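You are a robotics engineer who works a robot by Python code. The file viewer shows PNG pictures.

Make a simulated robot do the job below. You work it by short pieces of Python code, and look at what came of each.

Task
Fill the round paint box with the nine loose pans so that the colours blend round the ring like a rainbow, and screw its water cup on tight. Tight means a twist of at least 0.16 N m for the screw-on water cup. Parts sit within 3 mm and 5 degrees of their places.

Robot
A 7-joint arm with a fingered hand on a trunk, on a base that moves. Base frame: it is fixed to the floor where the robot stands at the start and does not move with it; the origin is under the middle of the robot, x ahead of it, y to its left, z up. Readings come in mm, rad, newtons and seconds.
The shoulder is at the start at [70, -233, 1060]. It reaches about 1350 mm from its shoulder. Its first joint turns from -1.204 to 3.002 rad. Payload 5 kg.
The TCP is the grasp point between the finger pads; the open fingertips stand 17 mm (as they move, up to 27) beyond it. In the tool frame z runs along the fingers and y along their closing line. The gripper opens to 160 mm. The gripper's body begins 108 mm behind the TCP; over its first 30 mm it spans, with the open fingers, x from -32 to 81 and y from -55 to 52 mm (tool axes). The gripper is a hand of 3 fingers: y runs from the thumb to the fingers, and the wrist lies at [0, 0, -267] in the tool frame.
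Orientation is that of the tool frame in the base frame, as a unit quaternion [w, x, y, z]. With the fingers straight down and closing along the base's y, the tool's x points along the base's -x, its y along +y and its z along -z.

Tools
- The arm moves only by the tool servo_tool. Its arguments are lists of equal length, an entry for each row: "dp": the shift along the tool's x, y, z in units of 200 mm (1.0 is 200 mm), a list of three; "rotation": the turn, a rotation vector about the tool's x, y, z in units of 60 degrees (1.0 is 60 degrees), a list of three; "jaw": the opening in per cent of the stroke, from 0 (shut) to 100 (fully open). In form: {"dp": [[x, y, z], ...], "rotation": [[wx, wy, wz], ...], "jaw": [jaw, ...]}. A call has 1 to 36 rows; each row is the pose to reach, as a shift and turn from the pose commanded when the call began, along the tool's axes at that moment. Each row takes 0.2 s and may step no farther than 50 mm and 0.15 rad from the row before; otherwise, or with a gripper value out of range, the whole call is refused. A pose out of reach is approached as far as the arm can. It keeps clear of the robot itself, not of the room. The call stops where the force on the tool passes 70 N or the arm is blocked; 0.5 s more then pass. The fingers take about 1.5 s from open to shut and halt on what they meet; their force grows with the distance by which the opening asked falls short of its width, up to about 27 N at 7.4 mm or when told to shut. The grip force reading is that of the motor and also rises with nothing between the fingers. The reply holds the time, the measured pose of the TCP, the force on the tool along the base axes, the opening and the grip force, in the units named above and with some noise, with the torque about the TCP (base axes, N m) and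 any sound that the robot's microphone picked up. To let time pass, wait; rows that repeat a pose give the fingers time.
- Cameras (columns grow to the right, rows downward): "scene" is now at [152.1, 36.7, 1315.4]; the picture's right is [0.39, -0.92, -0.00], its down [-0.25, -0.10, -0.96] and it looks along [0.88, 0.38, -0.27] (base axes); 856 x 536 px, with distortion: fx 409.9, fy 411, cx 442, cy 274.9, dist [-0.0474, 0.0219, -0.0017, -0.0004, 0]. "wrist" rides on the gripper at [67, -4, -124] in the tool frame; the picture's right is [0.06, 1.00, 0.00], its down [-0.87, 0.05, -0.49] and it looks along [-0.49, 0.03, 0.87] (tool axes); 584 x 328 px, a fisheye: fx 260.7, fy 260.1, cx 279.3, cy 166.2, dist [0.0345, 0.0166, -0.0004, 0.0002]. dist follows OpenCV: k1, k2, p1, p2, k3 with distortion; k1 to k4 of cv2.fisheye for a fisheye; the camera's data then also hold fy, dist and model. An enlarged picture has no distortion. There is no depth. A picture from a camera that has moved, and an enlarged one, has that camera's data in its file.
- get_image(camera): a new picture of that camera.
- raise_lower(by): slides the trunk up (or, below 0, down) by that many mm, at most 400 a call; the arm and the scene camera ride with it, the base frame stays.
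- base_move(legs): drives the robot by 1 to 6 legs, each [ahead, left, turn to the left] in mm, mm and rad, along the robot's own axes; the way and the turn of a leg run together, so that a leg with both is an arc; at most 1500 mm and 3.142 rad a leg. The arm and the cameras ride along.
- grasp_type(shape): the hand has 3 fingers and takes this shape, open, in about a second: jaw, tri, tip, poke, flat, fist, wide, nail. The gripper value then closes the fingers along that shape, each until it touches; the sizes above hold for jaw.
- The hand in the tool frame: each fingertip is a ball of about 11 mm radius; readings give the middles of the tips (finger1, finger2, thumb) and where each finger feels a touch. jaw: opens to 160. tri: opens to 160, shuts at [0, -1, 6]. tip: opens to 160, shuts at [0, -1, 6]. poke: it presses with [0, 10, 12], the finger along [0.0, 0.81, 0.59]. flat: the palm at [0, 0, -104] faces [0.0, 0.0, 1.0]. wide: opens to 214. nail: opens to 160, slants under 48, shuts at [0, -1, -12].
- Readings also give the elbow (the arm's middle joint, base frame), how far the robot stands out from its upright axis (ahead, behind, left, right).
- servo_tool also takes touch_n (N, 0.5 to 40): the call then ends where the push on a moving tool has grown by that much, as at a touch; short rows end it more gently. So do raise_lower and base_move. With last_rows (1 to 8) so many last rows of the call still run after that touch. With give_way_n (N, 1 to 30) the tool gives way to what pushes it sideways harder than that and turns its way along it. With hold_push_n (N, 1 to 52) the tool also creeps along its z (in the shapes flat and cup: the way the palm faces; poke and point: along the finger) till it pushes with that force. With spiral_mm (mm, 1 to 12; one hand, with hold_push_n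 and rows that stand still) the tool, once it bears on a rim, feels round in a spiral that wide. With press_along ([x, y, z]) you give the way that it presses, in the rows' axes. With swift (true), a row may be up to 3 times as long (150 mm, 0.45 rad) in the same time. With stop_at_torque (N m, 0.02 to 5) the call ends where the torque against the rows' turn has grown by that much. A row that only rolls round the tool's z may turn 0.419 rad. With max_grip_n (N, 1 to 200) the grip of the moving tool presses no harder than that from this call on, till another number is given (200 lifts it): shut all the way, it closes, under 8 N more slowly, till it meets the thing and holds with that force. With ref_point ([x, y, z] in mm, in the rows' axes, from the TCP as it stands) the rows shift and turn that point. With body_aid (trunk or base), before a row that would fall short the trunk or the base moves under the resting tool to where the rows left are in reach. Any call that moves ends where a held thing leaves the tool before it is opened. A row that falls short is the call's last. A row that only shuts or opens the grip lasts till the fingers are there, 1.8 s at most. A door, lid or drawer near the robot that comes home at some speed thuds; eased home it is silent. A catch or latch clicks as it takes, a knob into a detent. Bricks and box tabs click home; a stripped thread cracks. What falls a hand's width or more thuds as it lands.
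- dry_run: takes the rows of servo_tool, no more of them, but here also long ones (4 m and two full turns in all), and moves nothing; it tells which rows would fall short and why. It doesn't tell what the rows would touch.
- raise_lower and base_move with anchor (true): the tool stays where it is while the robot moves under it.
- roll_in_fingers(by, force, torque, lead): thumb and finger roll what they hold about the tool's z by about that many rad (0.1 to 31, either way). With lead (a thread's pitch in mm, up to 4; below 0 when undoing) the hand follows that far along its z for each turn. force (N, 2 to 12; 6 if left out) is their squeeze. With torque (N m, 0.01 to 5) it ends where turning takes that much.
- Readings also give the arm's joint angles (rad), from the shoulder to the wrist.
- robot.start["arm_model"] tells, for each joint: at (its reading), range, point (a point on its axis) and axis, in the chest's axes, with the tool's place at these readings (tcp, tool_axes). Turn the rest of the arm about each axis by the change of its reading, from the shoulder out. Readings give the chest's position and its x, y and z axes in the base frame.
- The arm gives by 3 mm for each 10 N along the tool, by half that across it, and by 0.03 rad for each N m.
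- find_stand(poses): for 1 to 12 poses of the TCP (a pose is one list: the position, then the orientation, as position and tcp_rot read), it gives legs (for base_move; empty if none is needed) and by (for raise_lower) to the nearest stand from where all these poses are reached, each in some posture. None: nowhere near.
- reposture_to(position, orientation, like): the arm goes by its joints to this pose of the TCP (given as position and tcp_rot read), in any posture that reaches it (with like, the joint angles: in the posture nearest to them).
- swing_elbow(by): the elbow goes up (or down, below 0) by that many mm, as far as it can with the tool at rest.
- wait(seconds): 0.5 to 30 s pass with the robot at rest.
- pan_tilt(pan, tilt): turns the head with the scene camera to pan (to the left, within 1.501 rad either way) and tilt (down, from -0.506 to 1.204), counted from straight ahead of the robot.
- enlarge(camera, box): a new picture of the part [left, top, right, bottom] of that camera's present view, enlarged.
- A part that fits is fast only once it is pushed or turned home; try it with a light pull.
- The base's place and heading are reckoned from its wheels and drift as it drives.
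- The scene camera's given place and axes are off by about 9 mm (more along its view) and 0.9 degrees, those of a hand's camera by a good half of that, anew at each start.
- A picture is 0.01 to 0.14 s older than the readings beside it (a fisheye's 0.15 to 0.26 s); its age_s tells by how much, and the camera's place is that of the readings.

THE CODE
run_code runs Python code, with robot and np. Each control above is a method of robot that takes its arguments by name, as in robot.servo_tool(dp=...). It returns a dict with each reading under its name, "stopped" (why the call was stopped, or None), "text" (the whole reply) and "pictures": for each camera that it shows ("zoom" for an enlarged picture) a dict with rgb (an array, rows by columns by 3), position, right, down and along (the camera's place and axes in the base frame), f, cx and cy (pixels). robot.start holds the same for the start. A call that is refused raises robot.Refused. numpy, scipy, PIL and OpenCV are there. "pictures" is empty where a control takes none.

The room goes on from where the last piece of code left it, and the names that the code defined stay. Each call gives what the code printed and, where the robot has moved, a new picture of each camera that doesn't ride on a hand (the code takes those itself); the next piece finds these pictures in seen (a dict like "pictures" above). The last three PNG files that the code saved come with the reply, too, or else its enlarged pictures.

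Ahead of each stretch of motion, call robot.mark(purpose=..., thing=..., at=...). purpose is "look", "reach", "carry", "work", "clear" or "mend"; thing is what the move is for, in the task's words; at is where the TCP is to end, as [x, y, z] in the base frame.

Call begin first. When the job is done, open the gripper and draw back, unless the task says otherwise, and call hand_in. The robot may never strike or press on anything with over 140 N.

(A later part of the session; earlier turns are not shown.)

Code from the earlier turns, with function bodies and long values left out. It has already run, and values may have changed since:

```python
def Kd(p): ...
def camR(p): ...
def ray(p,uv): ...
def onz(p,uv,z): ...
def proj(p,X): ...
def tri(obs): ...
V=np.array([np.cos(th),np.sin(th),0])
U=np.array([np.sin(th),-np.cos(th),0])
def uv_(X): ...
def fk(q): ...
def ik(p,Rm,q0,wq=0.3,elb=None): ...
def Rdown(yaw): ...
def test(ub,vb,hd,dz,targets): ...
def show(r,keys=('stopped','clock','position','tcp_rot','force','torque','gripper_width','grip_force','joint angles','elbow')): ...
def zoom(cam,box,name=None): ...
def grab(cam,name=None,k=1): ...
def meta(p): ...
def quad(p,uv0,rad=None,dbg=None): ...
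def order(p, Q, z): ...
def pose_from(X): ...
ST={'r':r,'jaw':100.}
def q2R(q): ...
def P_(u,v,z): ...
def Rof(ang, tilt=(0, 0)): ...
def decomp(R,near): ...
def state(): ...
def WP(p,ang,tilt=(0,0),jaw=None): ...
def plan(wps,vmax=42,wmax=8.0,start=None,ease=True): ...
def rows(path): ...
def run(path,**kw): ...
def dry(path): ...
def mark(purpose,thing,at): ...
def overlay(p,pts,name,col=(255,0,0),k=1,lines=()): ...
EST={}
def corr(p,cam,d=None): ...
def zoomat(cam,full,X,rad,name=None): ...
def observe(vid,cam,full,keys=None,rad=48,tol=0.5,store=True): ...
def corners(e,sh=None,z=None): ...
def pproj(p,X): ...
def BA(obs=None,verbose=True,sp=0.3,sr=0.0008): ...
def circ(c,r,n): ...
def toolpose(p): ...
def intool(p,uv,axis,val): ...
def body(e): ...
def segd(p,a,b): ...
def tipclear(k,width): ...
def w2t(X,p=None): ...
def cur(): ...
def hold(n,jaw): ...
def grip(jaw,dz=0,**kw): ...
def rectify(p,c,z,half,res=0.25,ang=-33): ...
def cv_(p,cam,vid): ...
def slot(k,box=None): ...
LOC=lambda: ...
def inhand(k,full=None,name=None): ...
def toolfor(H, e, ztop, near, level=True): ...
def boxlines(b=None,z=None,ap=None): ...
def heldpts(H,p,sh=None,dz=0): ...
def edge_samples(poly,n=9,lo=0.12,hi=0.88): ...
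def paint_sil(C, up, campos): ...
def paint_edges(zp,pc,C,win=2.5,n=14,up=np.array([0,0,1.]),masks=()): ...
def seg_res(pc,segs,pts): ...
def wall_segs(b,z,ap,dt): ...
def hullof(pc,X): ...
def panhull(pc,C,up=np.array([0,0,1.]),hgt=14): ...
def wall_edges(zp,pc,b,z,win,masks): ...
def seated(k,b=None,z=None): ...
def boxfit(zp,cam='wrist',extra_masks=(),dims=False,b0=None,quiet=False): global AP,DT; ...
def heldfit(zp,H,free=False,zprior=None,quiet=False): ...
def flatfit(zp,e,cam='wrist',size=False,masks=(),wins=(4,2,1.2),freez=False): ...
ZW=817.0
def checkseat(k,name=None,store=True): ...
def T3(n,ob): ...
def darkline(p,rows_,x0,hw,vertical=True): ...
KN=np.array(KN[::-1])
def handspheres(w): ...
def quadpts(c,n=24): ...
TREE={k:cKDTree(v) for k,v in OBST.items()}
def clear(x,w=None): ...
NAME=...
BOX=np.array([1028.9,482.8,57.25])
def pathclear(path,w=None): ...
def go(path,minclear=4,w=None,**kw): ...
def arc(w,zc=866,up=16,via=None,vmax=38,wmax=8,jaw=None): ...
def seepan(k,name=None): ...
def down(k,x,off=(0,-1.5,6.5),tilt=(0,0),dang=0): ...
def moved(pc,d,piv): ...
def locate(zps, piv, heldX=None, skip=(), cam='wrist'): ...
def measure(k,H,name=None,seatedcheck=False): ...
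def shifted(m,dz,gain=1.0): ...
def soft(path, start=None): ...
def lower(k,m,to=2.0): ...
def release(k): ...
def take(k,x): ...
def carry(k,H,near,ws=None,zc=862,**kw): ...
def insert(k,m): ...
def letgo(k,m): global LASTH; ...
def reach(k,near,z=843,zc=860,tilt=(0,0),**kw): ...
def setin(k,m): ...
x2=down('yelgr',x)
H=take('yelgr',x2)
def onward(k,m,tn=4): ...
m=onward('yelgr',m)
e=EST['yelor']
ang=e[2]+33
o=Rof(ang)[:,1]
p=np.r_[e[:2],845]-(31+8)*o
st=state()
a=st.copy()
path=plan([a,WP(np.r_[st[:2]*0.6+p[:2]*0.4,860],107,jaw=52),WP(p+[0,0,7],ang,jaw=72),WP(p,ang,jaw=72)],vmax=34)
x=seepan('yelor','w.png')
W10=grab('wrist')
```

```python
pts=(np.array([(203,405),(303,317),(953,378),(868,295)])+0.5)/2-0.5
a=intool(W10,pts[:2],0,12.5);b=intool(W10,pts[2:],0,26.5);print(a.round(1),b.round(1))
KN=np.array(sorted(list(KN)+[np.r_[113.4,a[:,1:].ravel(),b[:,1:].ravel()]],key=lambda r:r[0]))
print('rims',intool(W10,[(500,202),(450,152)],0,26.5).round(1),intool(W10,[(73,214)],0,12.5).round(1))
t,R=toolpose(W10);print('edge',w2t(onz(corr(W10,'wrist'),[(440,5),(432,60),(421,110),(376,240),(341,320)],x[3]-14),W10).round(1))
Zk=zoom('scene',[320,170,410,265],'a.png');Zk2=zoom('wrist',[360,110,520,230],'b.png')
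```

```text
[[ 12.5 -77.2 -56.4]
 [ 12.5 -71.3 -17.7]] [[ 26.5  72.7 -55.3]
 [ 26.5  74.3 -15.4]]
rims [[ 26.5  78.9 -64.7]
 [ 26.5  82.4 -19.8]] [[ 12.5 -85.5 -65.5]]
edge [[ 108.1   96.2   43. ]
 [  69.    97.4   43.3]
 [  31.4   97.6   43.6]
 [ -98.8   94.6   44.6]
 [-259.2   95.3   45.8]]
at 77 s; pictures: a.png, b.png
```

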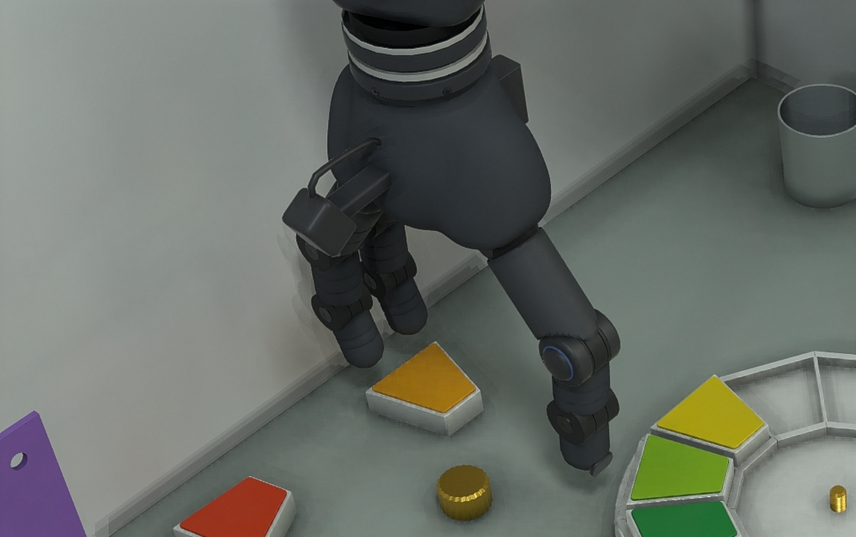

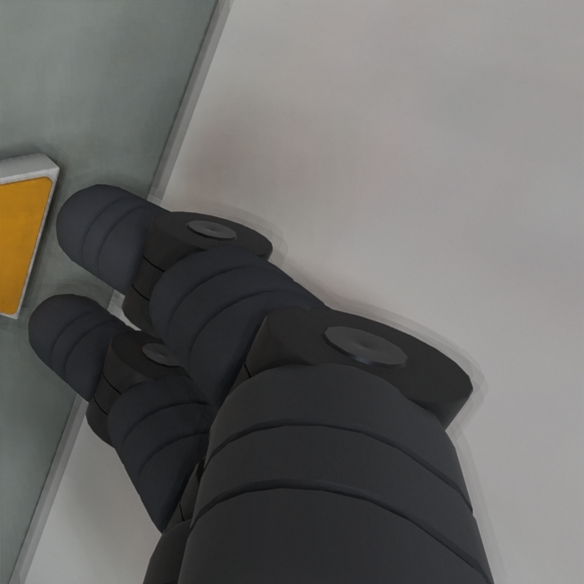

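```python
st=state();ang=x[2]+33;p=np.r_[x[:2],x[3]]-Rof(ang)@np.array([0,31.2,6.3])
path=plan([WP([p[0],p[1],st[2]-3],ang),WP(p+[0,0,10],ang),WP(p,ang)],vmax=6)
r=go(soft(path),minclear=0,touch_n=3)
zp=zoom('wrist',[150,70,450,230],'b.png');x2,n,rms=flatfit(zp,x,freez=True);t,R=toolpose(zp);rel=R.T@(np.r_[x2[:2],x2[3]]-t);print(rel,n,rms,r.get('touch'))
if rel[2]<8 and abs(rel[1]-31)<4:
    dz=-0.6 if r['stopped'] else 0
    js=[64,56,48,40,33,27,0,0]
    r=robot.servo_tool(dp=[[0,0,dz/200]]*8,rotation=[[0,0,0]]*8,jaw=js,max_grip_n=9);ST['r']=r;ST['jaw']=0
    print({k:r.get(k) for k in('stopped','clock','force','gripper_width','grip_force','fingertips','touch')});zoom('wrist',[150,70,450,230],'a.png')
```

```text
path clearance ((5.1, 'back wall', [15.0, 73.0, -55.0]), 2)
rows 8 stopped None t 79.5 pos [1079.5  667.2  821.7] uv [ 542. 1147.] ang/tilt [89.11 -0.06 -0.26] err [ 0.57  1.18  0.96 -0.05 -0.06 -0.26] 
  F [0.1, -0.4, 0.0] T [0.01, -0.01, -0.03] w 113.7 g 0.1 q [1.424, 1.028, -1.826, 1.34, -1.176, 0.005, 1.911] elb [ 626.  754. 1345.] 
  tips [[14.0, 67.6, 7.1], [-15.1, 68.0, 6.2], [0.2, -69.4, 5.4]] {}
[ 0.263 30.784  7.338] [14 14 14 14] 0.04377071891913819 None
{'stopped': None, 'clock': 84.9, 'force': [0.6, -0.3, 0.6], 'gripper_width': 40.5, 'grip_force': 9.3, 'fingertips': [[14.6, 32.1, 6.4], [-14.7, 32.0, 5.9], [-0.4, -31.0, 5.0]], 'touch': [[15.9, 23.3, 5.7], [-15.0, 23.6, 5.9], [0.8, -22.2, 5.0]]}
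at 85 s; pictures: scene, b.png, a.png
```

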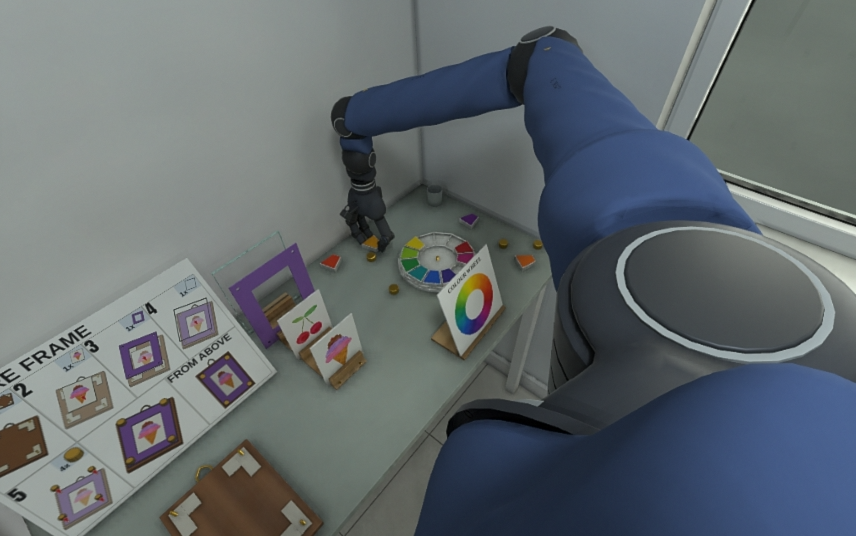

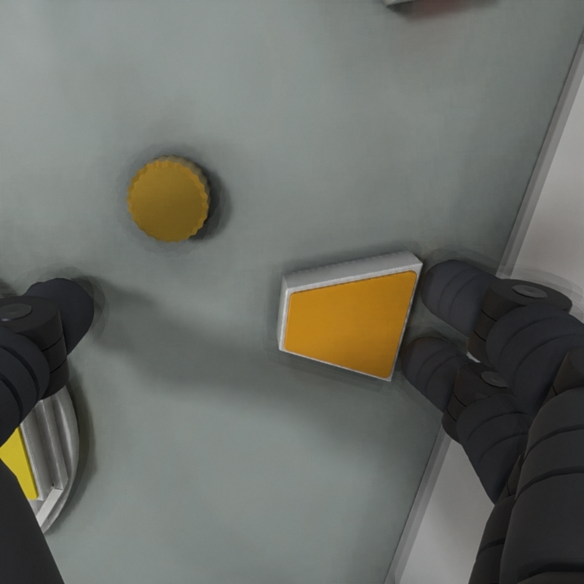

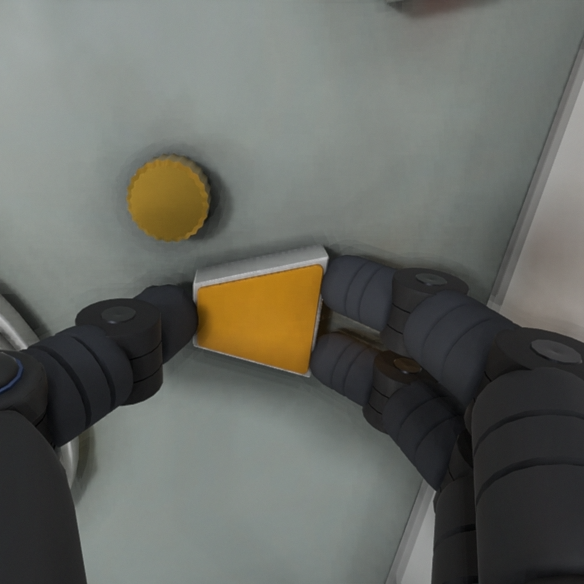

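```python
H=heldfit(zoom('wrist',[235,105,355,215]),inhand('yelor'))[0]
m=carry('yelor',H,60);m=setin('yelor',m)
if m['gap']>-1 and np.linalg.norm(m['dd'])<2.5:m=onward('yelor',m)
```

```text
in hand: centre [-0.15 -0.17  8.58] yaw off 1.0 normal [ 0.038 -0.002 -0.999] res 16.22 3.24 world [1079.5  666.9  813.3] 57.1
held: tool [ 0.7  -0.73  6.58] yaw off 0.38 tilt [ 0.04 -0.23] n [ 9 14  2 14] rms 0.012 world [1078.48  666.9   815.32] 56.48
path clearance ((18.6, 'back wall', [15.0, 58.0, -47.0]), 0)
rows 8 stopped None t 86.7 pos [1096.2  517.5  846.7] uv [ 638. 1031.] ang/tilt [59.91  0.56  0.27] err [-0.05  0.78 -1.42  0.05  0.56  0.27] 
  F [0.5, -0.2, -1.0] T [-0.01, 0.0, 0.02] w 40.5 g 8.8 q [1.419, 1.279, -1.782, 1.501, -1.213, -0.014, 2.32] elb [ 689.  629. 1361.] 
  tips [[14.6, 32.1, 6.4], [-14.7, 32.0, 5.9], [-0.4, -31.0, 5.0]] {'touch': [[15.2, 22.9, 6.6], [-15.1, 23.2, 5.4], [0.0, -22.0, 4.9]]}
held: tool [ 0.67 -0.8   6.62] yaw off 0.43 tilt [0.32 0.54] n [ 4 14  1 14] rms 0.015 world [1095.33  515.79  840.18] 27.39
view fix [-0.68  2.01  0.9 ] [-0.33  0.23 -0.13] walls 122 paint 145 mad 0.52
to go: radial 0.39 tangential -1.10 yaw -0.01 ; bottom over wall tops 10.08 ; lean r/t 0.7 -0.3
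rows 7 stopped stopped in row 7: the force on the tool changed by as much as was asked; the commanded pose now lies on the row's line, as far along as the tool got t 89.1 pos [1096.7  515.9  836.8] uv [ 639. 1030.] ang/tilt [59.95  0.56  0.23] err [-0.53  1.12  4.13  0.    0.12 -0.05] 
  F [0.3, -0.7, 0.2] T [-0.09, 0.0, 0.0] w 41.1 g 9.0 q [1.407, 1.271, -1.798, 1.489, -1.185, -0.012, 2.314] elb [ 688.  637. 1365.] 
  tips [[14.6, 32.1, 6.4], [-14.7, 32.0, 5.9], [-0.4, -31.0, 5.0]] {'touch': [[15.3, 23.4, 5.9], [-15.1, 23.3, 6.4], [-0.3, -22.0, 5.1]]}
held: tool [ 0.52 -0.67  6.8 ] yaw off 0.35 tilt [0.22 0.48] n [ 3 14  0 14] rms 0.017 world [1095.83  516.05  830.05] 27.3
view fix [-0.43  1.28  0.06] [-0.51  0.13 -0.08] walls 128 paint 127 mad 0.48
to go: radial -0.07 tangential -0.26 yaw 0.03 ; bottom over wall tops -0.89 ; lean r/t 0.7 -0.0
rows 4 stopped None t 90.2 pos [1096.1  515.3  835.4] uv [ 639. 1029.] ang/tilt [59.93  0.52  0.35] err [-0.65 -0.31  1.91 -0.06 -0.04  0.11] 
  F [1.3, -1.6, 2.3] T [0.01, -0.07, -0.01] w 41.1 g 9.0 q [1.401, 1.269, -1.798, 1.485, -1.18, -0.014, 2.314] elb [ 691.  635. 1362.] 
  tips [[14.6, 32.1, 6.4], [-14.7, 32.0, 5.9], [-0.4, -31.0, 5.0]] {'touch': [[14.9, 23.9, 7.9], [-15.4, 24.2, 8.8], [0.3, -21.5, 5.2]]}
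held: tool [ 0.58 -0.71  6.55] yaw off 0.34 tilt [0.43 0.69] n [ 4 14  3 14] rms 0.015 world [1095.17  515.51  828.9 ] 27.27
view fix [ 0.23  1.93 -0.22] [-0.36  0.11 -0.08] walls 126 paint 115 mad 0.49
to go: radial -0.11 tangential -0.44 yaw 0.06 ; bottom over wall tops -2.32 ; lean r/t 0.7 -0.4
at 90 s; pictures: scene, a.png
```

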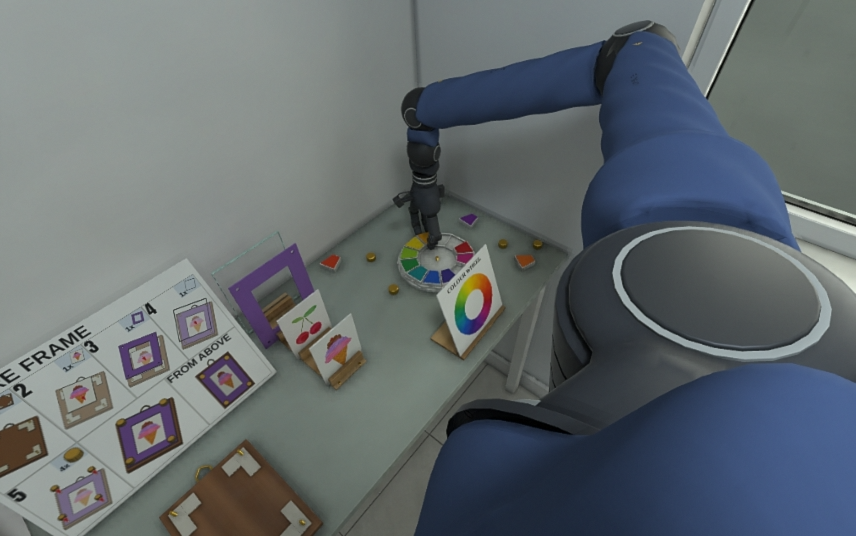

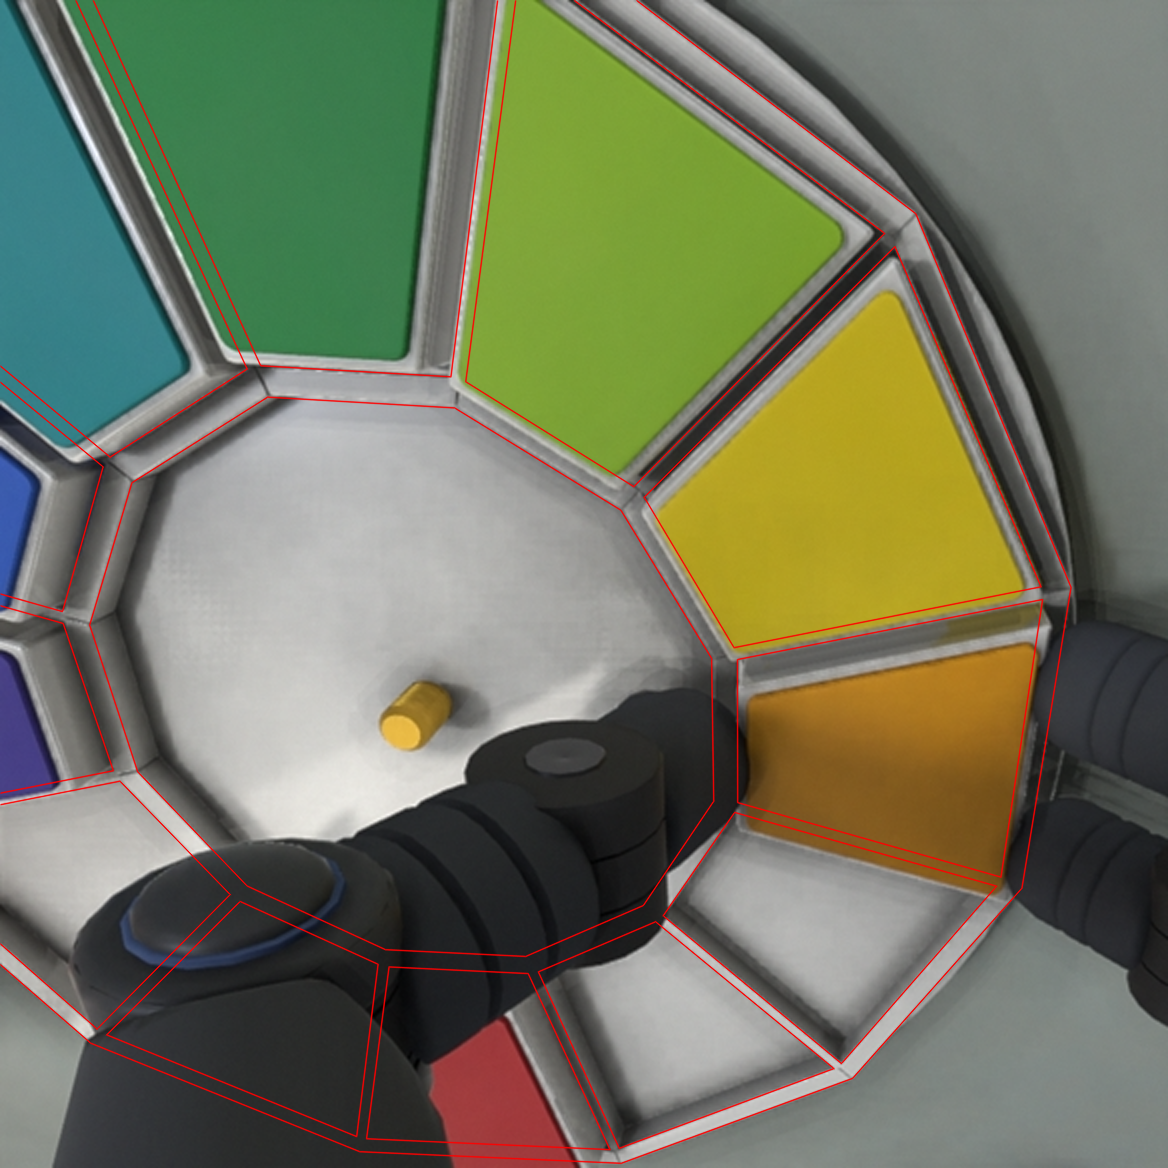

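```python
letgo('yelor',m)
x=reach('orange',146);print(ST['r']['stands out'])
```

```text
{'stopped': None, 'clock': 91.4, 'position': [1095.5, 514.7, 832.3], 'force': [0.1, -0.3, 0.1], 'torque': [0.02, -0.02, -0.01], 'gripper_width': 51.9, 'grip_force': 0.1, 'fingertips': [[14.9, 37.3, 5.6], [-14.9, 37.0, 6.3], [0.5, -37.5, 4.9]], 'touch': None}
held: tool [ 0.25 -0.88  6.7 ] yaw off 0.37 tilt [ 0.45 -0.2 ] n [12 14 14 14] rms 0.02 world [1094.78  514.82  826.7 ] 27.28
view fix [0.1  2.44 0.06] [-0.28  0.02 -0.04] walls 136 paint 114 mad 0.49
to go: radial 0.21 tangential -0.44 yaw 0.02 ; bottom over wall tops -4.23 ; lean r/t -0.2 -0.1
path clearance ((41.5, 'right wall', [0.0, -69.0, -52.0]), 13)
rows 14 stopped None t 95.2 pos [1046.2  250.8  839.9] uv [741. 780.] ang/tilt [145.77  -0.07  -0.04] err [ 0.92  3.87 -3.12 -0.11 -0.07 -0.04] 
  F [-0.1, -0.1, -0.1] T [-0.02, -0.03, 0.01] w 57.1 g 0.1 q [1.325, 1.705, -1.805, 1.754, -1.094, -0.059, 0.628] elb [ 723.  399. 1405.] 
  tips [[14.9, 39.3, 5.7], [-15.1, 38.8, 5.9], [0.3, -39.4, 5.0]] {}
orange seen [1046.37  246.01  112.78  812.98] moved by [ 1.1 -0.9 -0.1 -1. ] [14 14 14 14] 0.014 tool [ 1.7 -4.5 26.9]
[479.0, 280.0, 280.0, 894.0]
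at 95 s; pictures: scene, w.png
```

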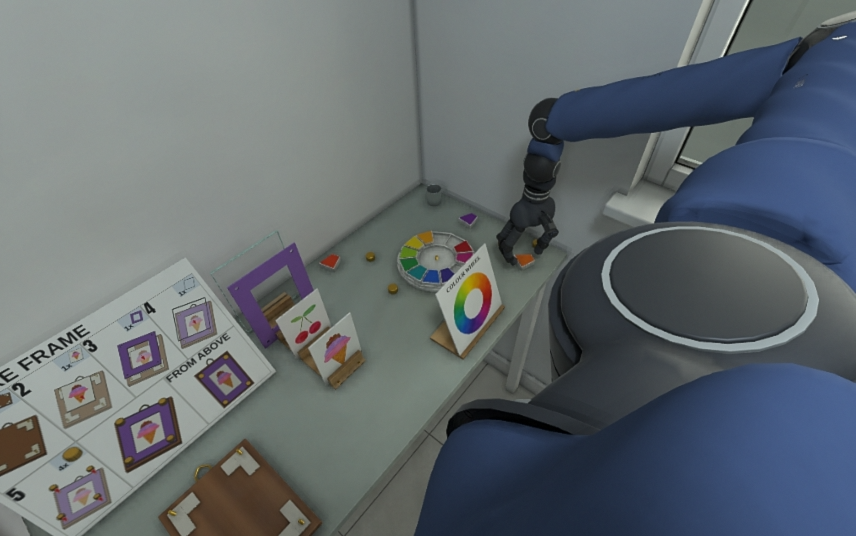

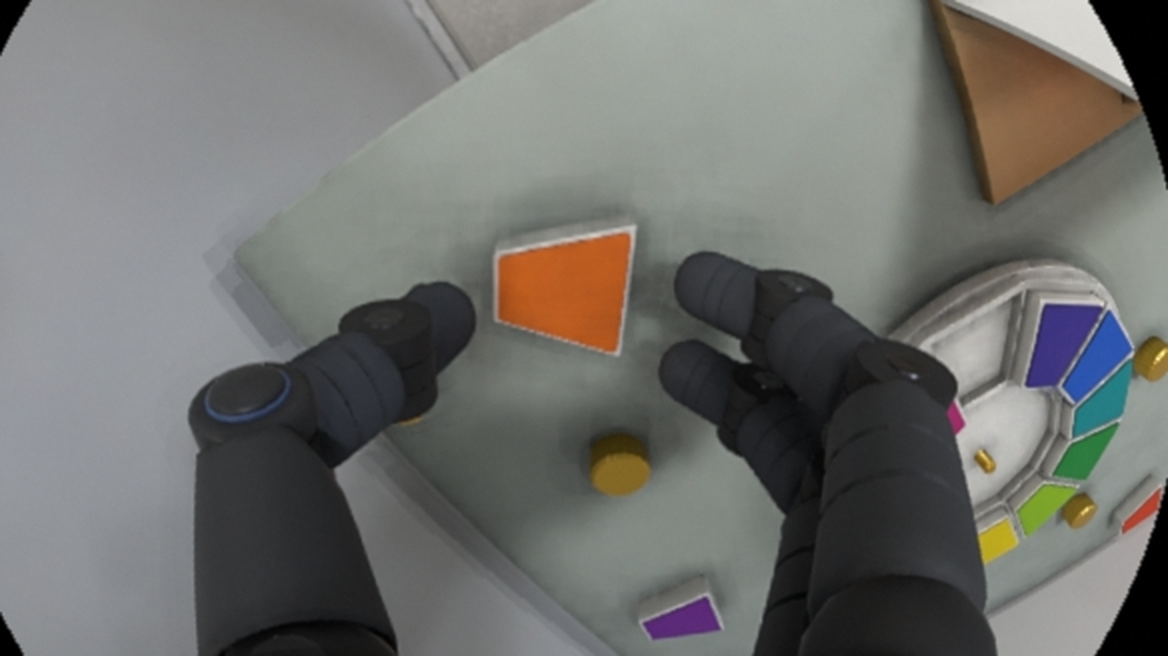

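```python
x2=down('orange',x,off=(0,-1.2,6.0));H=take('orange',x2);m=carry('orange',H,30);m=setin('orange',m)
if m['gap']>-1 and np.linalg.norm(m['dd'])<2.5:m=onward('orange',m)
```

```text
path clearance ((41.1, 'right wall', [0.0, -69.0, -52.0]), 1)
rows 4 stopped None t 96.7 pos [1044.9  246.6  821.3] uv [742. 776.] ang/tilt [145.8   -0.22  -0.09] err [-0.98 -0.56  2.35  0.02 -0.22 -0.09] 
  F [-0.1, -0.4, 0.0] T [-0.02, 0.0, -0.01] w 57.1 g 0.0 q [1.299, 1.693, -1.827, 1.738, -1.044, -0.059, 0.623] elb [ 725.  407. 1402.] 
  tips [[14.9, 39.3, 5.7], [-15.1, 38.8, 5.9], [0.3, -39.4, 5.0]] {}
before closing, tool [ 0.73 -1.33  6.2 ]
{'stopped': None, 'clock': 98.0, 'force': [-0.2, -0.7, 0.0], 'gripper_width': 41.5, 'grip_force': 8.7, 'fingertips': [[15.5, 32.3, 6.6], [-15.3, 30.7, 6.4], [0.5, -32.1, 3.6]], 'touch': [[15.1, 22.4, 6.5], [-14.9, 23.5, 6.0], [-0.2, -21.4, 4.8]]}
in hand: centre [ 0.37 -0.87  6.43] yaw off -0.07 normal [ 0.027  0.018 -0.999] res 3.85 0.63 world [1044.9  245.5  814.7] 112.7
held: tool [ 0.27 -0.98  6.16] yaw off 0.16 tilt [-0.15 -0.64] n [10 14  7 14] rms 0.019 world [1045.06  245.48  814.97] 112.97
path clearance ((45.8, 'right wall', [0.0, -65.0, -51.0]), 0)
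rows 18 stopped None t 102.1 pos [1105.3  476.   847.9] uv [ 668. 1001.] ang/tilt [29.95  0.15 -0.05] err [ 0.83 -2.88  0.29 -0.14  0.15 -0.05] 
  F [-0.1, -0.7, 0.2] T [0.0, -0.01, -0.02] w 41.5 g 8.8 q [1.41, 1.337, -1.784, 1.515, -1.194, -0.019, 2.796] elb [ 700.  603. 1370.] 
  tips [[15.5, 32.3, 6.6], [-15.3, 30.7, 6.4], [0.5, -32.1, 3.6]] {'touch': [[15.3, 23.0, 6.0], [-15.5, 23.1, 6.4], [0.4, -22.0, 4.6]]}
held: tool [ 0.31 -0.95  5.94] yaw off 0.08 tilt [-0.13  0.49] n [ 8 14  3 14] rms 0.018 world [1106.94  477.84  843.38] 357.2
view fix [-1.49  1.14 -1.04] [-0.32  0.35  0.01] walls 78 paint 176 mad 0.51
to go: radial -1.74 tangential 0.26 yaw 0.05 ; bottom over wall tops 11.35 ; lean r/t 0.8 0.5
rows 8 stopped stopped in row 8: the force on the tool changed by as much as was asked; the commanded pose now lies on the row's line, as far along as the tool got t 104.9 pos [1103.5  476.7  835.3] uv [ 666. 1001.] ang/tilt [30.1   0.17 -0.09] err [-2.64 -1.1   1.33 -0.06 -0.06  0.05] 
  F [0.3, -0.3, 1.2] T [-0.02, -0.07, -0.05] w 41.5 g 9.0 q [1.386, 1.328, -1.784, 1.508, -1.169, -0.024, 2.798] elb [ 697.  605. 1366.] 
  tips [[15.5, 31.4, 5.7], [-15.3, 30.7, 6.4], [0.5, -32.1, 3.6]] {'touch': [[15.5, 22.2, 7.3], [-15.2, 23.7, 5.7], [0.2, -21.8, 5.0]]}
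held: tool [ 0.31 -0.96  5.85] yaw off 0.1 tilt [-0.12  0.32] n [ 8 14  3 14] rms 0.015 world [1102.55  477.07  829.45] 357.2
view fix [ 0.69  2.27 -0.95] [-0.22  0.34  0.01] walls 83 paint 155 mad 0.52
to go: radial 0.43 tangential -0.02 yaw 0.04 ; bottom over wall tops -2.49 ; lean r/t 0.6 0.4
at 105 s; pictures: scene, a.png
```

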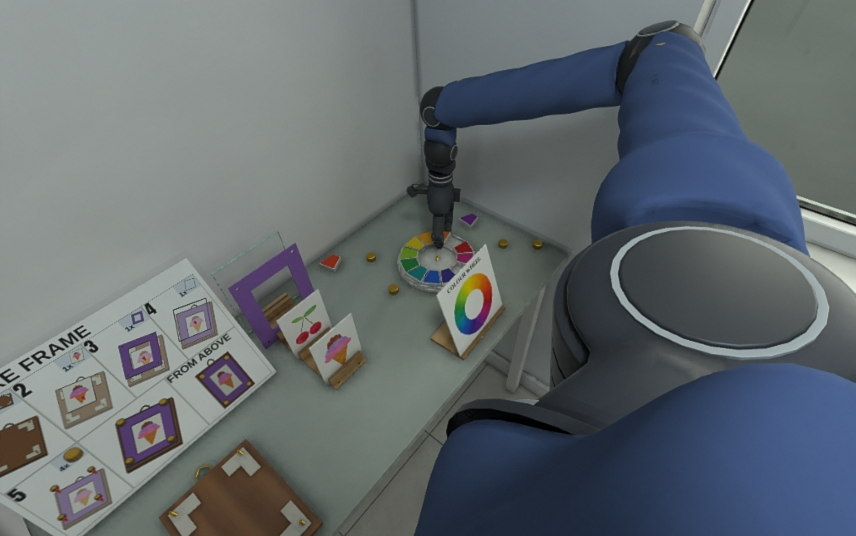

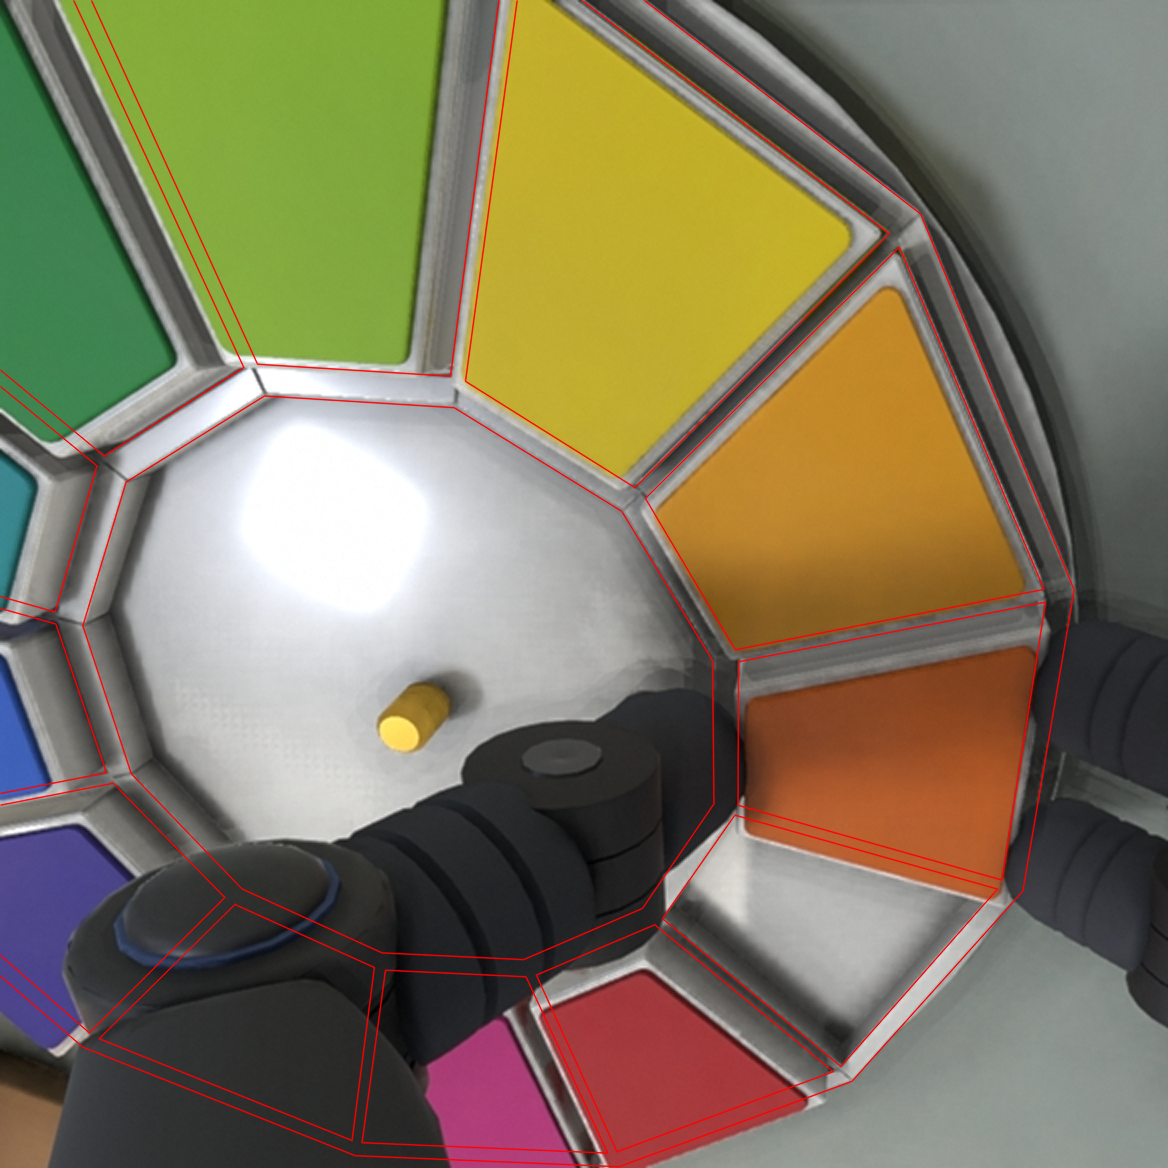

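```python
letgo('orange',m)
e=EST['violet']
def violetpose(e,wd,dang,gap=2.5,z=820):
    a=e[2]+33;ang=a+dang;R=Rof(ang);o=Rof(a)[:,1];tx=Rof(a)[:,0]
    tip=np.r_[e[:2],z]-(22.2+11+gap)*o-(24.6+11)*np.tan(np.radians(dang))*tx
    return WP(tip+(wd/2+12)*R[:,1],ang,jaw=(wd+1.5)/1.6)
for dang in(0,-5,-8):
  for wd in(84,90,96):
    w=violetpose(e,wd,dang);f1=w[:3]+Rof(w[3])@[15,wd/2+11,0];print(dang,wd,clear(w,wd)[0],'finger to rim',round(np.linalg.norm(f1[:2]-BOX[:2])-105.6-11,1),uv_(w[:3]).round())
w=violetpose(e,92,-6);mark('reach',NAME['violet'],w)
h=w.copy();h[:3]+=-10*U;h[2]=850;h2=h.copy();h2[2]=856
st=state();a=st.copy();a[2]+=16;a[6]=35
path=plan([a,WP(np.r_[st[:2]*0.75+h[:2]*0.25,860],st[3]*0.75+h[3]*0.25,jaw=40),h2,h],vmax=34)
go(soft(path));robot.wait(seconds=0.5);x=seepan('violet','w.png');W11=grab('wrist')
```

```text
{'stopped': None, 'clock': 105.9, 'position': [1103.8, 477.5, 833.3], 'force': [1.3, 0.4, 0.3], 'torque': [-0.01, -0.01, 0.02], 'gripper_width': 52.2, 'grip_force': 0.0, 'fingertips': [[15.1, 36.0, 6.7], [-14.9, 35.8, 6.1], [-0.4, -38.1, 4.9]], 'touch': None}
held: tool [ 0.24 -0.73  8.05] yaw off 0.18 tilt [-0.13 -0.13] n [12  9 14 14] rms 0.014 world [1102.5   476.93  827.14] 357.28
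view fix [ 0.5   2.32 -0.76] [-0.23  0.31  0.04] walls 87 paint 151 mad 0.56
to go: radial 0.55 tangential 0.07 yaw -0.07 ; bottom over wall tops -4.62 ; lean r/t 0.2 0.4
0 84 (-3.1, 'right wall', [0.0, -74.0, -54.0]) finger to rim 1.4 [[770. 995. 820.]]
0 90 (-0.7, 'right wall', [0.0, -75.0, -55.0]) finger to rim -4.3 [[767. 995. 820.]]
0 96 (1.7, 'right wall', [0.0, -76.0, -55.0]) finger to rim -9.9 [[764. 996. 820.]]
-5 84 (-2.4, 'right wall', [0.0, -74.0, -54.0]) finger to rim 2.7 [[771. 997. 820.]]
-5 90 (-0.0, 'right wall', [0.0, -75.0, -55.0]) finger to rim -2.6 [[768. 997. 820.]]
-5 96 (2.4, 'right wall', [0.0, -76.0, -55.0]) finger to rim -7.9 [[765. 998. 820.]]
-8 84 (-1.9, 'right wall', [0.0, -74.0, -54.0]) finger to rim 4.0 [[771. 997. 820.]]
-8 90 (0.5, 'right wall', [0.0, -75.0, -55.0]) finger to rim -1.1 [[768. 998. 820.]]
-8 96 (2.8, 'right wall', [0.0, -76.0, -55.0]) finger to rim -6.1 [[765. 999. 820.]]
path clearance ((10.8, 'right wall', [0.0, -75.0, -55.0]), 19)
rows 20 stopped None t 110.4 pos [1177.4  424.8  848.9] uv [756. 998.] ang/tilt [166.14  -0.23  -0.06] err [-0.99  0.24 -1.08  0.02 -0.23 -0.06] 
  F [-0.7, -0.3, 0.7] T [-0.01, 0.02, 0.03] w 91.5 g 0.1 q [1.499, 1.333, -1.922, 1.339, -1.155, 0.066, 0.265] elb [ 701.  603. 1381.] 
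  tips [[15.5, 57.1, 6.3], [-14.8, 56.6, 6.1], [0.0, -59.1, 5.3]] {}
violet seen [1203.55  400.1   139.29  813.67] moved by [ 1.7 -2.9  0.2 -0.3] [14 14  9 14] 0.017 tool [ -2.  -35.7  35.4]
at 111 s; pictures: scene, w.png
```

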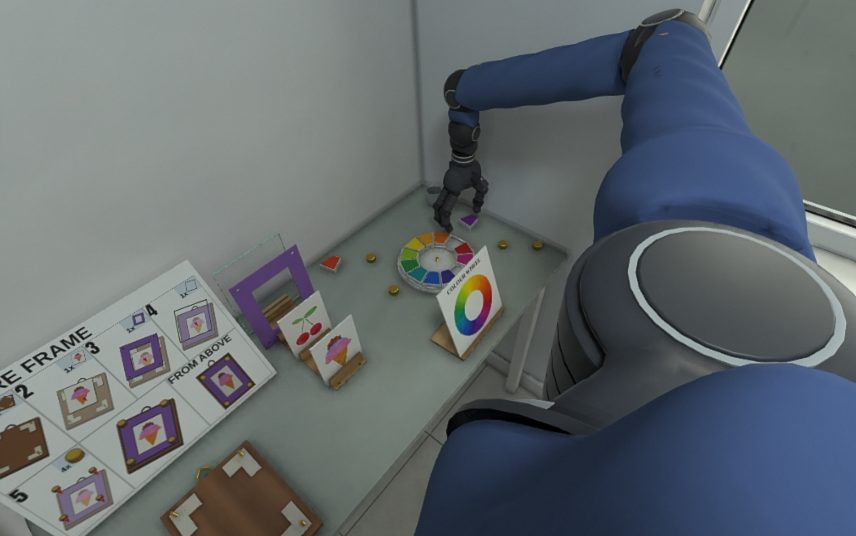

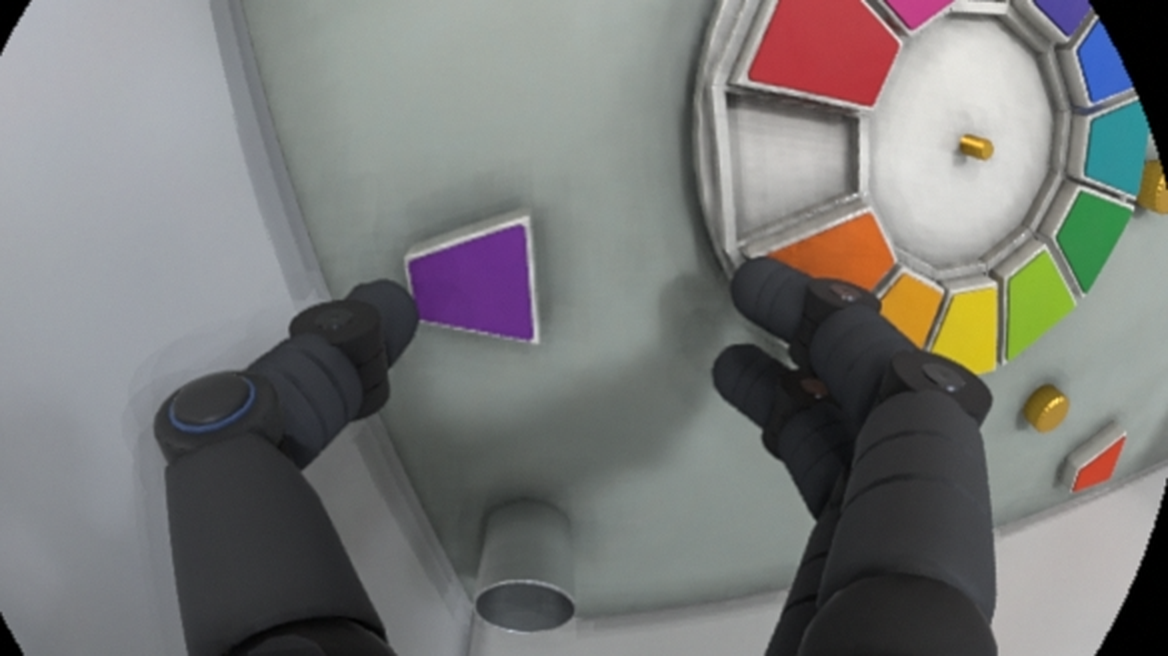

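```python
Zv=zoom('wrist',[195,240,305,328],'a.png');pc=corr(Zv,'wrist');print(meta(Zv))
pc1=corr(W11,'wrist');zt=x[3]-14
h2x=lambda a:(np.array(a,float)+0.5)/2-0.5
ed=onz(pc1,h2x([(243,0),(270,120),(330,290),(385,420),(470,595)]),zt);print('edge',uv_(ed).round(1))
rim=onz(pc1,h2x([(696,130),(700,190),(712,240),(730,280)]),zt+1);print('rim',uv_(rim).round(1),w2t(rim,W11).round(1))
t,R=toolpose(W11);d=locate([zoom('wrist',[340,0,560,190])],np.r_[BOX[:2],ZW]);bc=np.r_[BOX[:2],ZW]-d[:3];print('box centre in this view',uv_(bc),np.linalg.norm(rim[:,:2]-bc[:2],axis=1))
pts=h2x([(211,403),(336,320),(940,376),(842,293)]);a=intool(W11,pts[:2],0,12.5);b=intool(W11,pts[2:],0,26.5);print(a.round(1),b.round(1))
KN=np.array(sorted(list(KN)+[np.r_[91.5,a[:,1:].ravel(),b[:,1:].ravel()]],key=lambda r:r[0]))
print('ring rim',intool(W11,h2x([(155,425),(160,410),(170,395),(158,445),(168,463)]),0,11).round(1))
print('pan',uv_(body(x)).round(1))
Zk=zoom('scene',[420,140,510,240],'b.png')
```

```text
{'position': array([1131.5,  375.7,  971.9]), 'right': array([-0.728,  0.685, -0.003]), 'down': array([0.596, 0.635, 0.491]), 'along': array([ 0.339,  0.356, -0.871]), 'f': 1190.6, 'cx': 450.6, 'cy': -315.4, 'age_s': 0.194}
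edge [[ 849.1  872.6  799.7]
 [ 851.5  917.1  799.7]
 [ 850.8  985.9  799.7]
 [ 850.5 1050.9  799.7]
 [ 852.1 1190.5  799.7]]
rim [[ 706.8  952.5  800.7]
 [ 707.5  973.7  800.7]
 [ 704.6  992.9  800.7]
 [ 698.5 1009.9  800.7]] [[55.7 37.3 48. ]
 [35.1 41.7 48. ]
 [17.1 49.1 48.1]
 [ 2.  59.2 48.1]]
view fix [-1.51  2.84 -0.47] [-0.22 -0.37  0.02] walls 144 paint 277 mad 0.78
box centre in this view [[602.772 963.729 817.47 ]] [104.663 105.231 105.908 106.28 ]
[[ 12.5 -75.8 -55.4]
 [ 12.5 -61.7 -18.4]] [[ 26.5  69.4 -54.7]
 [ 26.5  65.7 -15.7]]
ring rim [[ 11.  -86.1 -62.6]
 [ 11.  -88.2 -57.9]
 [ 11.  -89.2 -52.6]
 [ 11.  -81.5 -67.9]
 [ 11.  -76.2 -71.9]]
pan [[ 772.6 1018.2  813.7]
 [ 766.1  969.9  813.7]
 [ 812.   975.7  813.7]
 [ 815.3 1000.4  813.7]]
at 111 s; pictures: a.png, b.png
```

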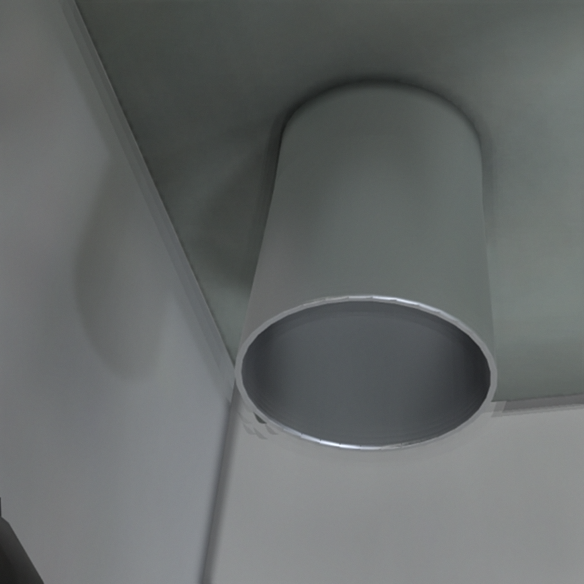

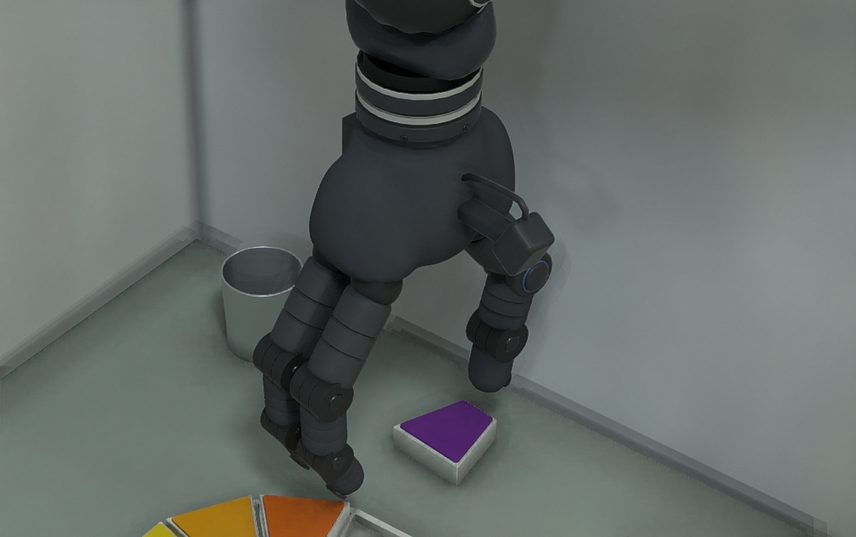

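```python
pts=darkline(Zv,[440,500,570],[228,219,207],8);d_=uv_(ray(pc,pts));o=uv_(pc['position'])[0];print(pts,[round(o[0]+(1238-o[1])*a[0]/a[1],1) for a in d_])
WALLU=float(np.mean([o[0]+(1238-o[1])*a[0]/a[1] for a in d_]))
B=body(x)[:,:2];res=[]
for dang in(0,-4,-8,-12,-16):
  best=None
  for wd in range(74,100,2):
    for du in np.arange(-4,8,1.):
      for dv in np.arange(-10,11,2.):
        w=violetpose(x,wd,dang);w[:3]+=du*U+dv*V;R=Rof(w[3]);kt=np.interp(wd,KN[:,0],KN[:,1])
        tip=w[:3]+R@[-1,-wd/2-12.5,0];c1=min(segd(tip[:2],B[i-1],B[i]) for i in range(4))-11
        lat=(tip[:2]-x[:2])@Rof(x[2]+33)[:2,0]
        c2=WALLU-max((w[:3]+R@[xx,kt-13,0])@U for xx in(-12,12))
        c3=np.linalg.norm((w[:3]+R@[15,wd/2+10.5,0])[:2]-bc[:2])-105.8-11
        sc=min(c1,c2-1,c3)
        want=-35*np.tan(np.radians(dang))*-1
        if abs(lat)<7 and(best is None or sc>best[0]):best=(round(sc,1),dang,wd,du,dv,round(c1,1),round(c2,1),round(c3,1),'lat',round(lat,1),'pan in tool',(R.T@(np.r_[x[:2],820]-w[:3])).round(1))
  print(best)
```

```text
[(np.int64(225), 440), (np.int64(216), 500), (np.int64(204), 570)] [np.float64(866.9), np.float64(866.8), np.float64(867.0)]
(np.float64(3.1), 0, 82, np.float64(0.0), np.float64(-2.0), np.float64(3.1), np.float64(4.2), np.float64(3.3), 'lat', np.float64(1.0), 'pan in tool', array([ -2., -17.,   0.]))
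(np.float64(3.2), -4, 88, np.float64(2.0), np.float64(8.0), np.float64(3.8), np.float64(4.3), np.float64(3.2), 'lat', np.float64(-6.7), 'pan in tool', array([  8.2, -19.9,   0. ]))
(np.float64(3.7), -8, 92, np.float64(3.0), np.float64(10.0), np.float64(4.6), np.float64(4.8), np.float64(3.7), 'lat', np.float64(-6.2), 'pan in tool', array([ 10.5, -21.8,   0. ]))
(np.float64(4.7), -12, 94, np.float64(3.0), np.float64(10.0), np.float64(4.7), np.float64(5.9), np.float64(5.3), 'lat', np.float64(-3.6), 'pan in tool', array([ 10.4, -23.1,   0. ]))
(np.float64(5.8), -16, 98, np.float64(4.0), np.float64(8.0), np.float64(6.0), np.float64(6.8), np.float64(6.6), 'lat', np.float64(0.9), 'pan in tool', array([  9. , -23.4,   0. ]))
at 111 s; pictures: none, as the robot has not moved
```

```python
def clear(x,w=None):
    w=x[6]*1.6 if w is None else w;S=handspheres(max(w,40));C=uv_(x[:3]+S[:,:3]@Rof(x[3],x[4:6]).T);out={}
    for k,t in TREE.items():d=t.query(C)[0]-S[:,3];out[k]=(d.min(),S[d.argmin(),:3])
    d=864-C[:,0]-S[:,3];out['right wall']=(d.min(),S[d.argmin(),:3]);d=1237+(849-C[:,0])*0.008-C[:,1]-S[:,3];out['back wall']=(d.min(),S[d.argmin(),:3])
    return sorted([(round(float(v[0]),1),k,v[1].round().tolist()) for k,v in out.items()])[:2]
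def margins(x,w,wd,bc):
    R=Rof(w[3],w[4:6]);B=body(x)[:,:2];kt=np.interp(wd,KN[:,0],KN[:,1]);tip=w[:3]+R@[-1,-wd/2-12.5,0]
    return np.round([min(segd(tip[:2],B[i-1],B[i]) for i in range(4))-11,WALLU-max((w[:3]+R@[xx,kt-13,-55])@U for xx in(-12,12)),np.linalg.norm((w[:3]+R@[15,wd/2+10.5,0])[:2]-bc[:2])-116.8],1)
ang=x[2]+33-4;OFF=np.array([2,-18.6,6.2]);p=np.r_[x[:2],x[3]]-Rof(ang)@OFF
print(margins(x,WP(p,ang),84.5,bc))
path=plan([WP(p+[0,0,20]-1*U,ang,jaw=53.7),WP(p+[0,0,17],ang,jaw=53.7)],vmax=6)
r=go(soft(path),minclear=-2,touch_n=3)
if not r['stopped']:robot.wait(seconds=0.5)
x=seepan('violet','w.png');d=locate([zoom('wrist',[340,0,560,190])],np.r_[BOX[:2],ZW]);bc=np.r_[BOX[:2],ZW]-d[:3];print(margins(x,state(),r['gripper_width'],bc))
```

```text
[2.9 4.7 3. ]
path clearance ((1.8, 'right wall', [0.0, -75.0, -55.0]), 5)
rows 6 stopped None t 112.5 pos [1192.9  415.9  837.2] uv [774. 998.] ang/tilt [168.    -0.06   0.09] err [ 1.17  1.25  0.33 -0.29 -0.06  0.09] 
  F [0.5, 0.4, -0.1] T [0.01, -0.01, 0.01] w 86.1 g 0.0 q [1.478, 1.318, -1.927, 1.279, -1.136, 0.094, 0.197] elb [ 695.  613. 1380.] 
  tips [[15.4, 53.8, 5.6], [-15.2, 54.1, 5.6], [0.1, -55.0, 5.1]] {}
violet seen [1204.19  400.24  139.4   814.23] moved by [ 2.3 -2.7  0.3  0.3] [14 14 14 14] 0.015 tool [  3.1 -18.9  23.1]
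view fix [-2.24  3.15 -0.75] [-0.24 -0.08 -0.08] walls 145 paint 228 mad 0.95
[3.4 4.3 2.3]
at 113 s; pictures: scene, w.png
```

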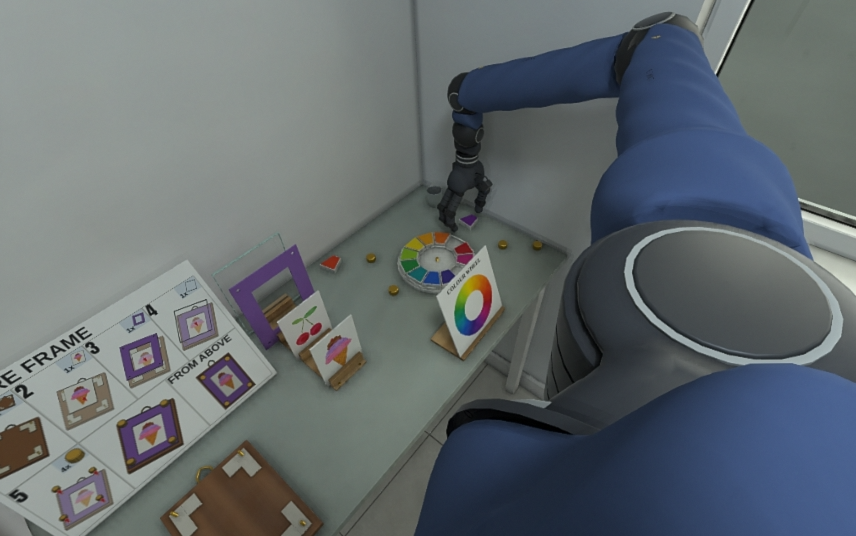

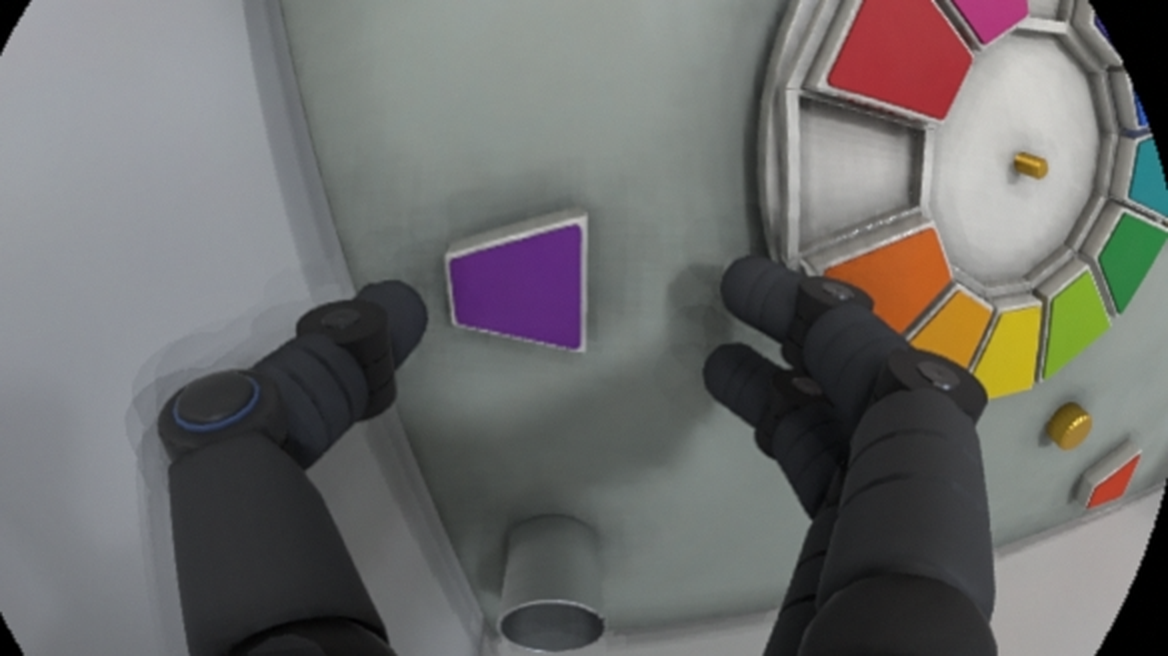

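```python
st=state();w=st.copy();w[2]-=17.3;w[:3]+=Rof(st[3])@[0.7,0,0]
r=run(soft(plan([w],vmax=5)),touch_n=3)
zp=zoom('wrist',[150,70,450,230],'b.png');x2,n,rms=flatfit(zp,x,freez=True);t,R=toolpose(zp);rel=R.T@(np.r_[x2[:2],x2[3]]-t);print(rel,n,rms,r.get('touch'))
if rel[2]<8 and abs(rel[1]+19)<4:
    H=take('violet',x2);zoom('wrist',[150,70,450,230],'a.png')
```

```text
rows 6 stopped None t 114.5 pos [1191.6  414.8  819.2] uv [773. 997.] ang/tilt [168.01  -0.01   0.04] err [-0.91 -0.56 -0.88  0.01  0.07 -0.03] 
  F [-0.5, 1.3, 0.4] T [-0.01, -0.01, 0.0] w 86.1 g 0.1 q [1.447, 1.309, -1.929, 1.267, -1.105, 0.099, 0.199] elb [ 693.  616. 1375.] 
  tips [[15.4, 53.8, 5.6], [-15.2, 54.1, 5.6], [0.1, -55.0, 5.1]] {}
[  1.28  -18.153   7.563] [14 14 14 14] 0.021663096628348547 None
{'stopped': None, 'clock': 117.0, 'force': [0.4, 0.7, 0.5], 'gripper_width': 40.9, 'grip_force': 9.1, 'fingertips': [[15.6, 31.1, 5.1], [-15.8, 33.5, 6.4], [0.0, -31.1, 5.0]], 'touch': [[15.1, 23.6, 6.3], [-15.8, 23.8, 5.8], [0.6, -22.2, 5.1]]}
in hand: centre [ 1.57 -0.46  5.68] yaw off 3.39 normal [ 0.024  0.019 -1.   ] res 2.19 0.41 world [1190.8  413.4  813.4] 138.4
held: tool [ 1.39 -0.52  5.54] yaw off 3.65 tilt [-0.15 -0.33] n [11 14  7 14] rms 0.018 world [1190.95  413.5   813.53] 138.67
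at 117 s; pictures: scene, b.png, a.png
```

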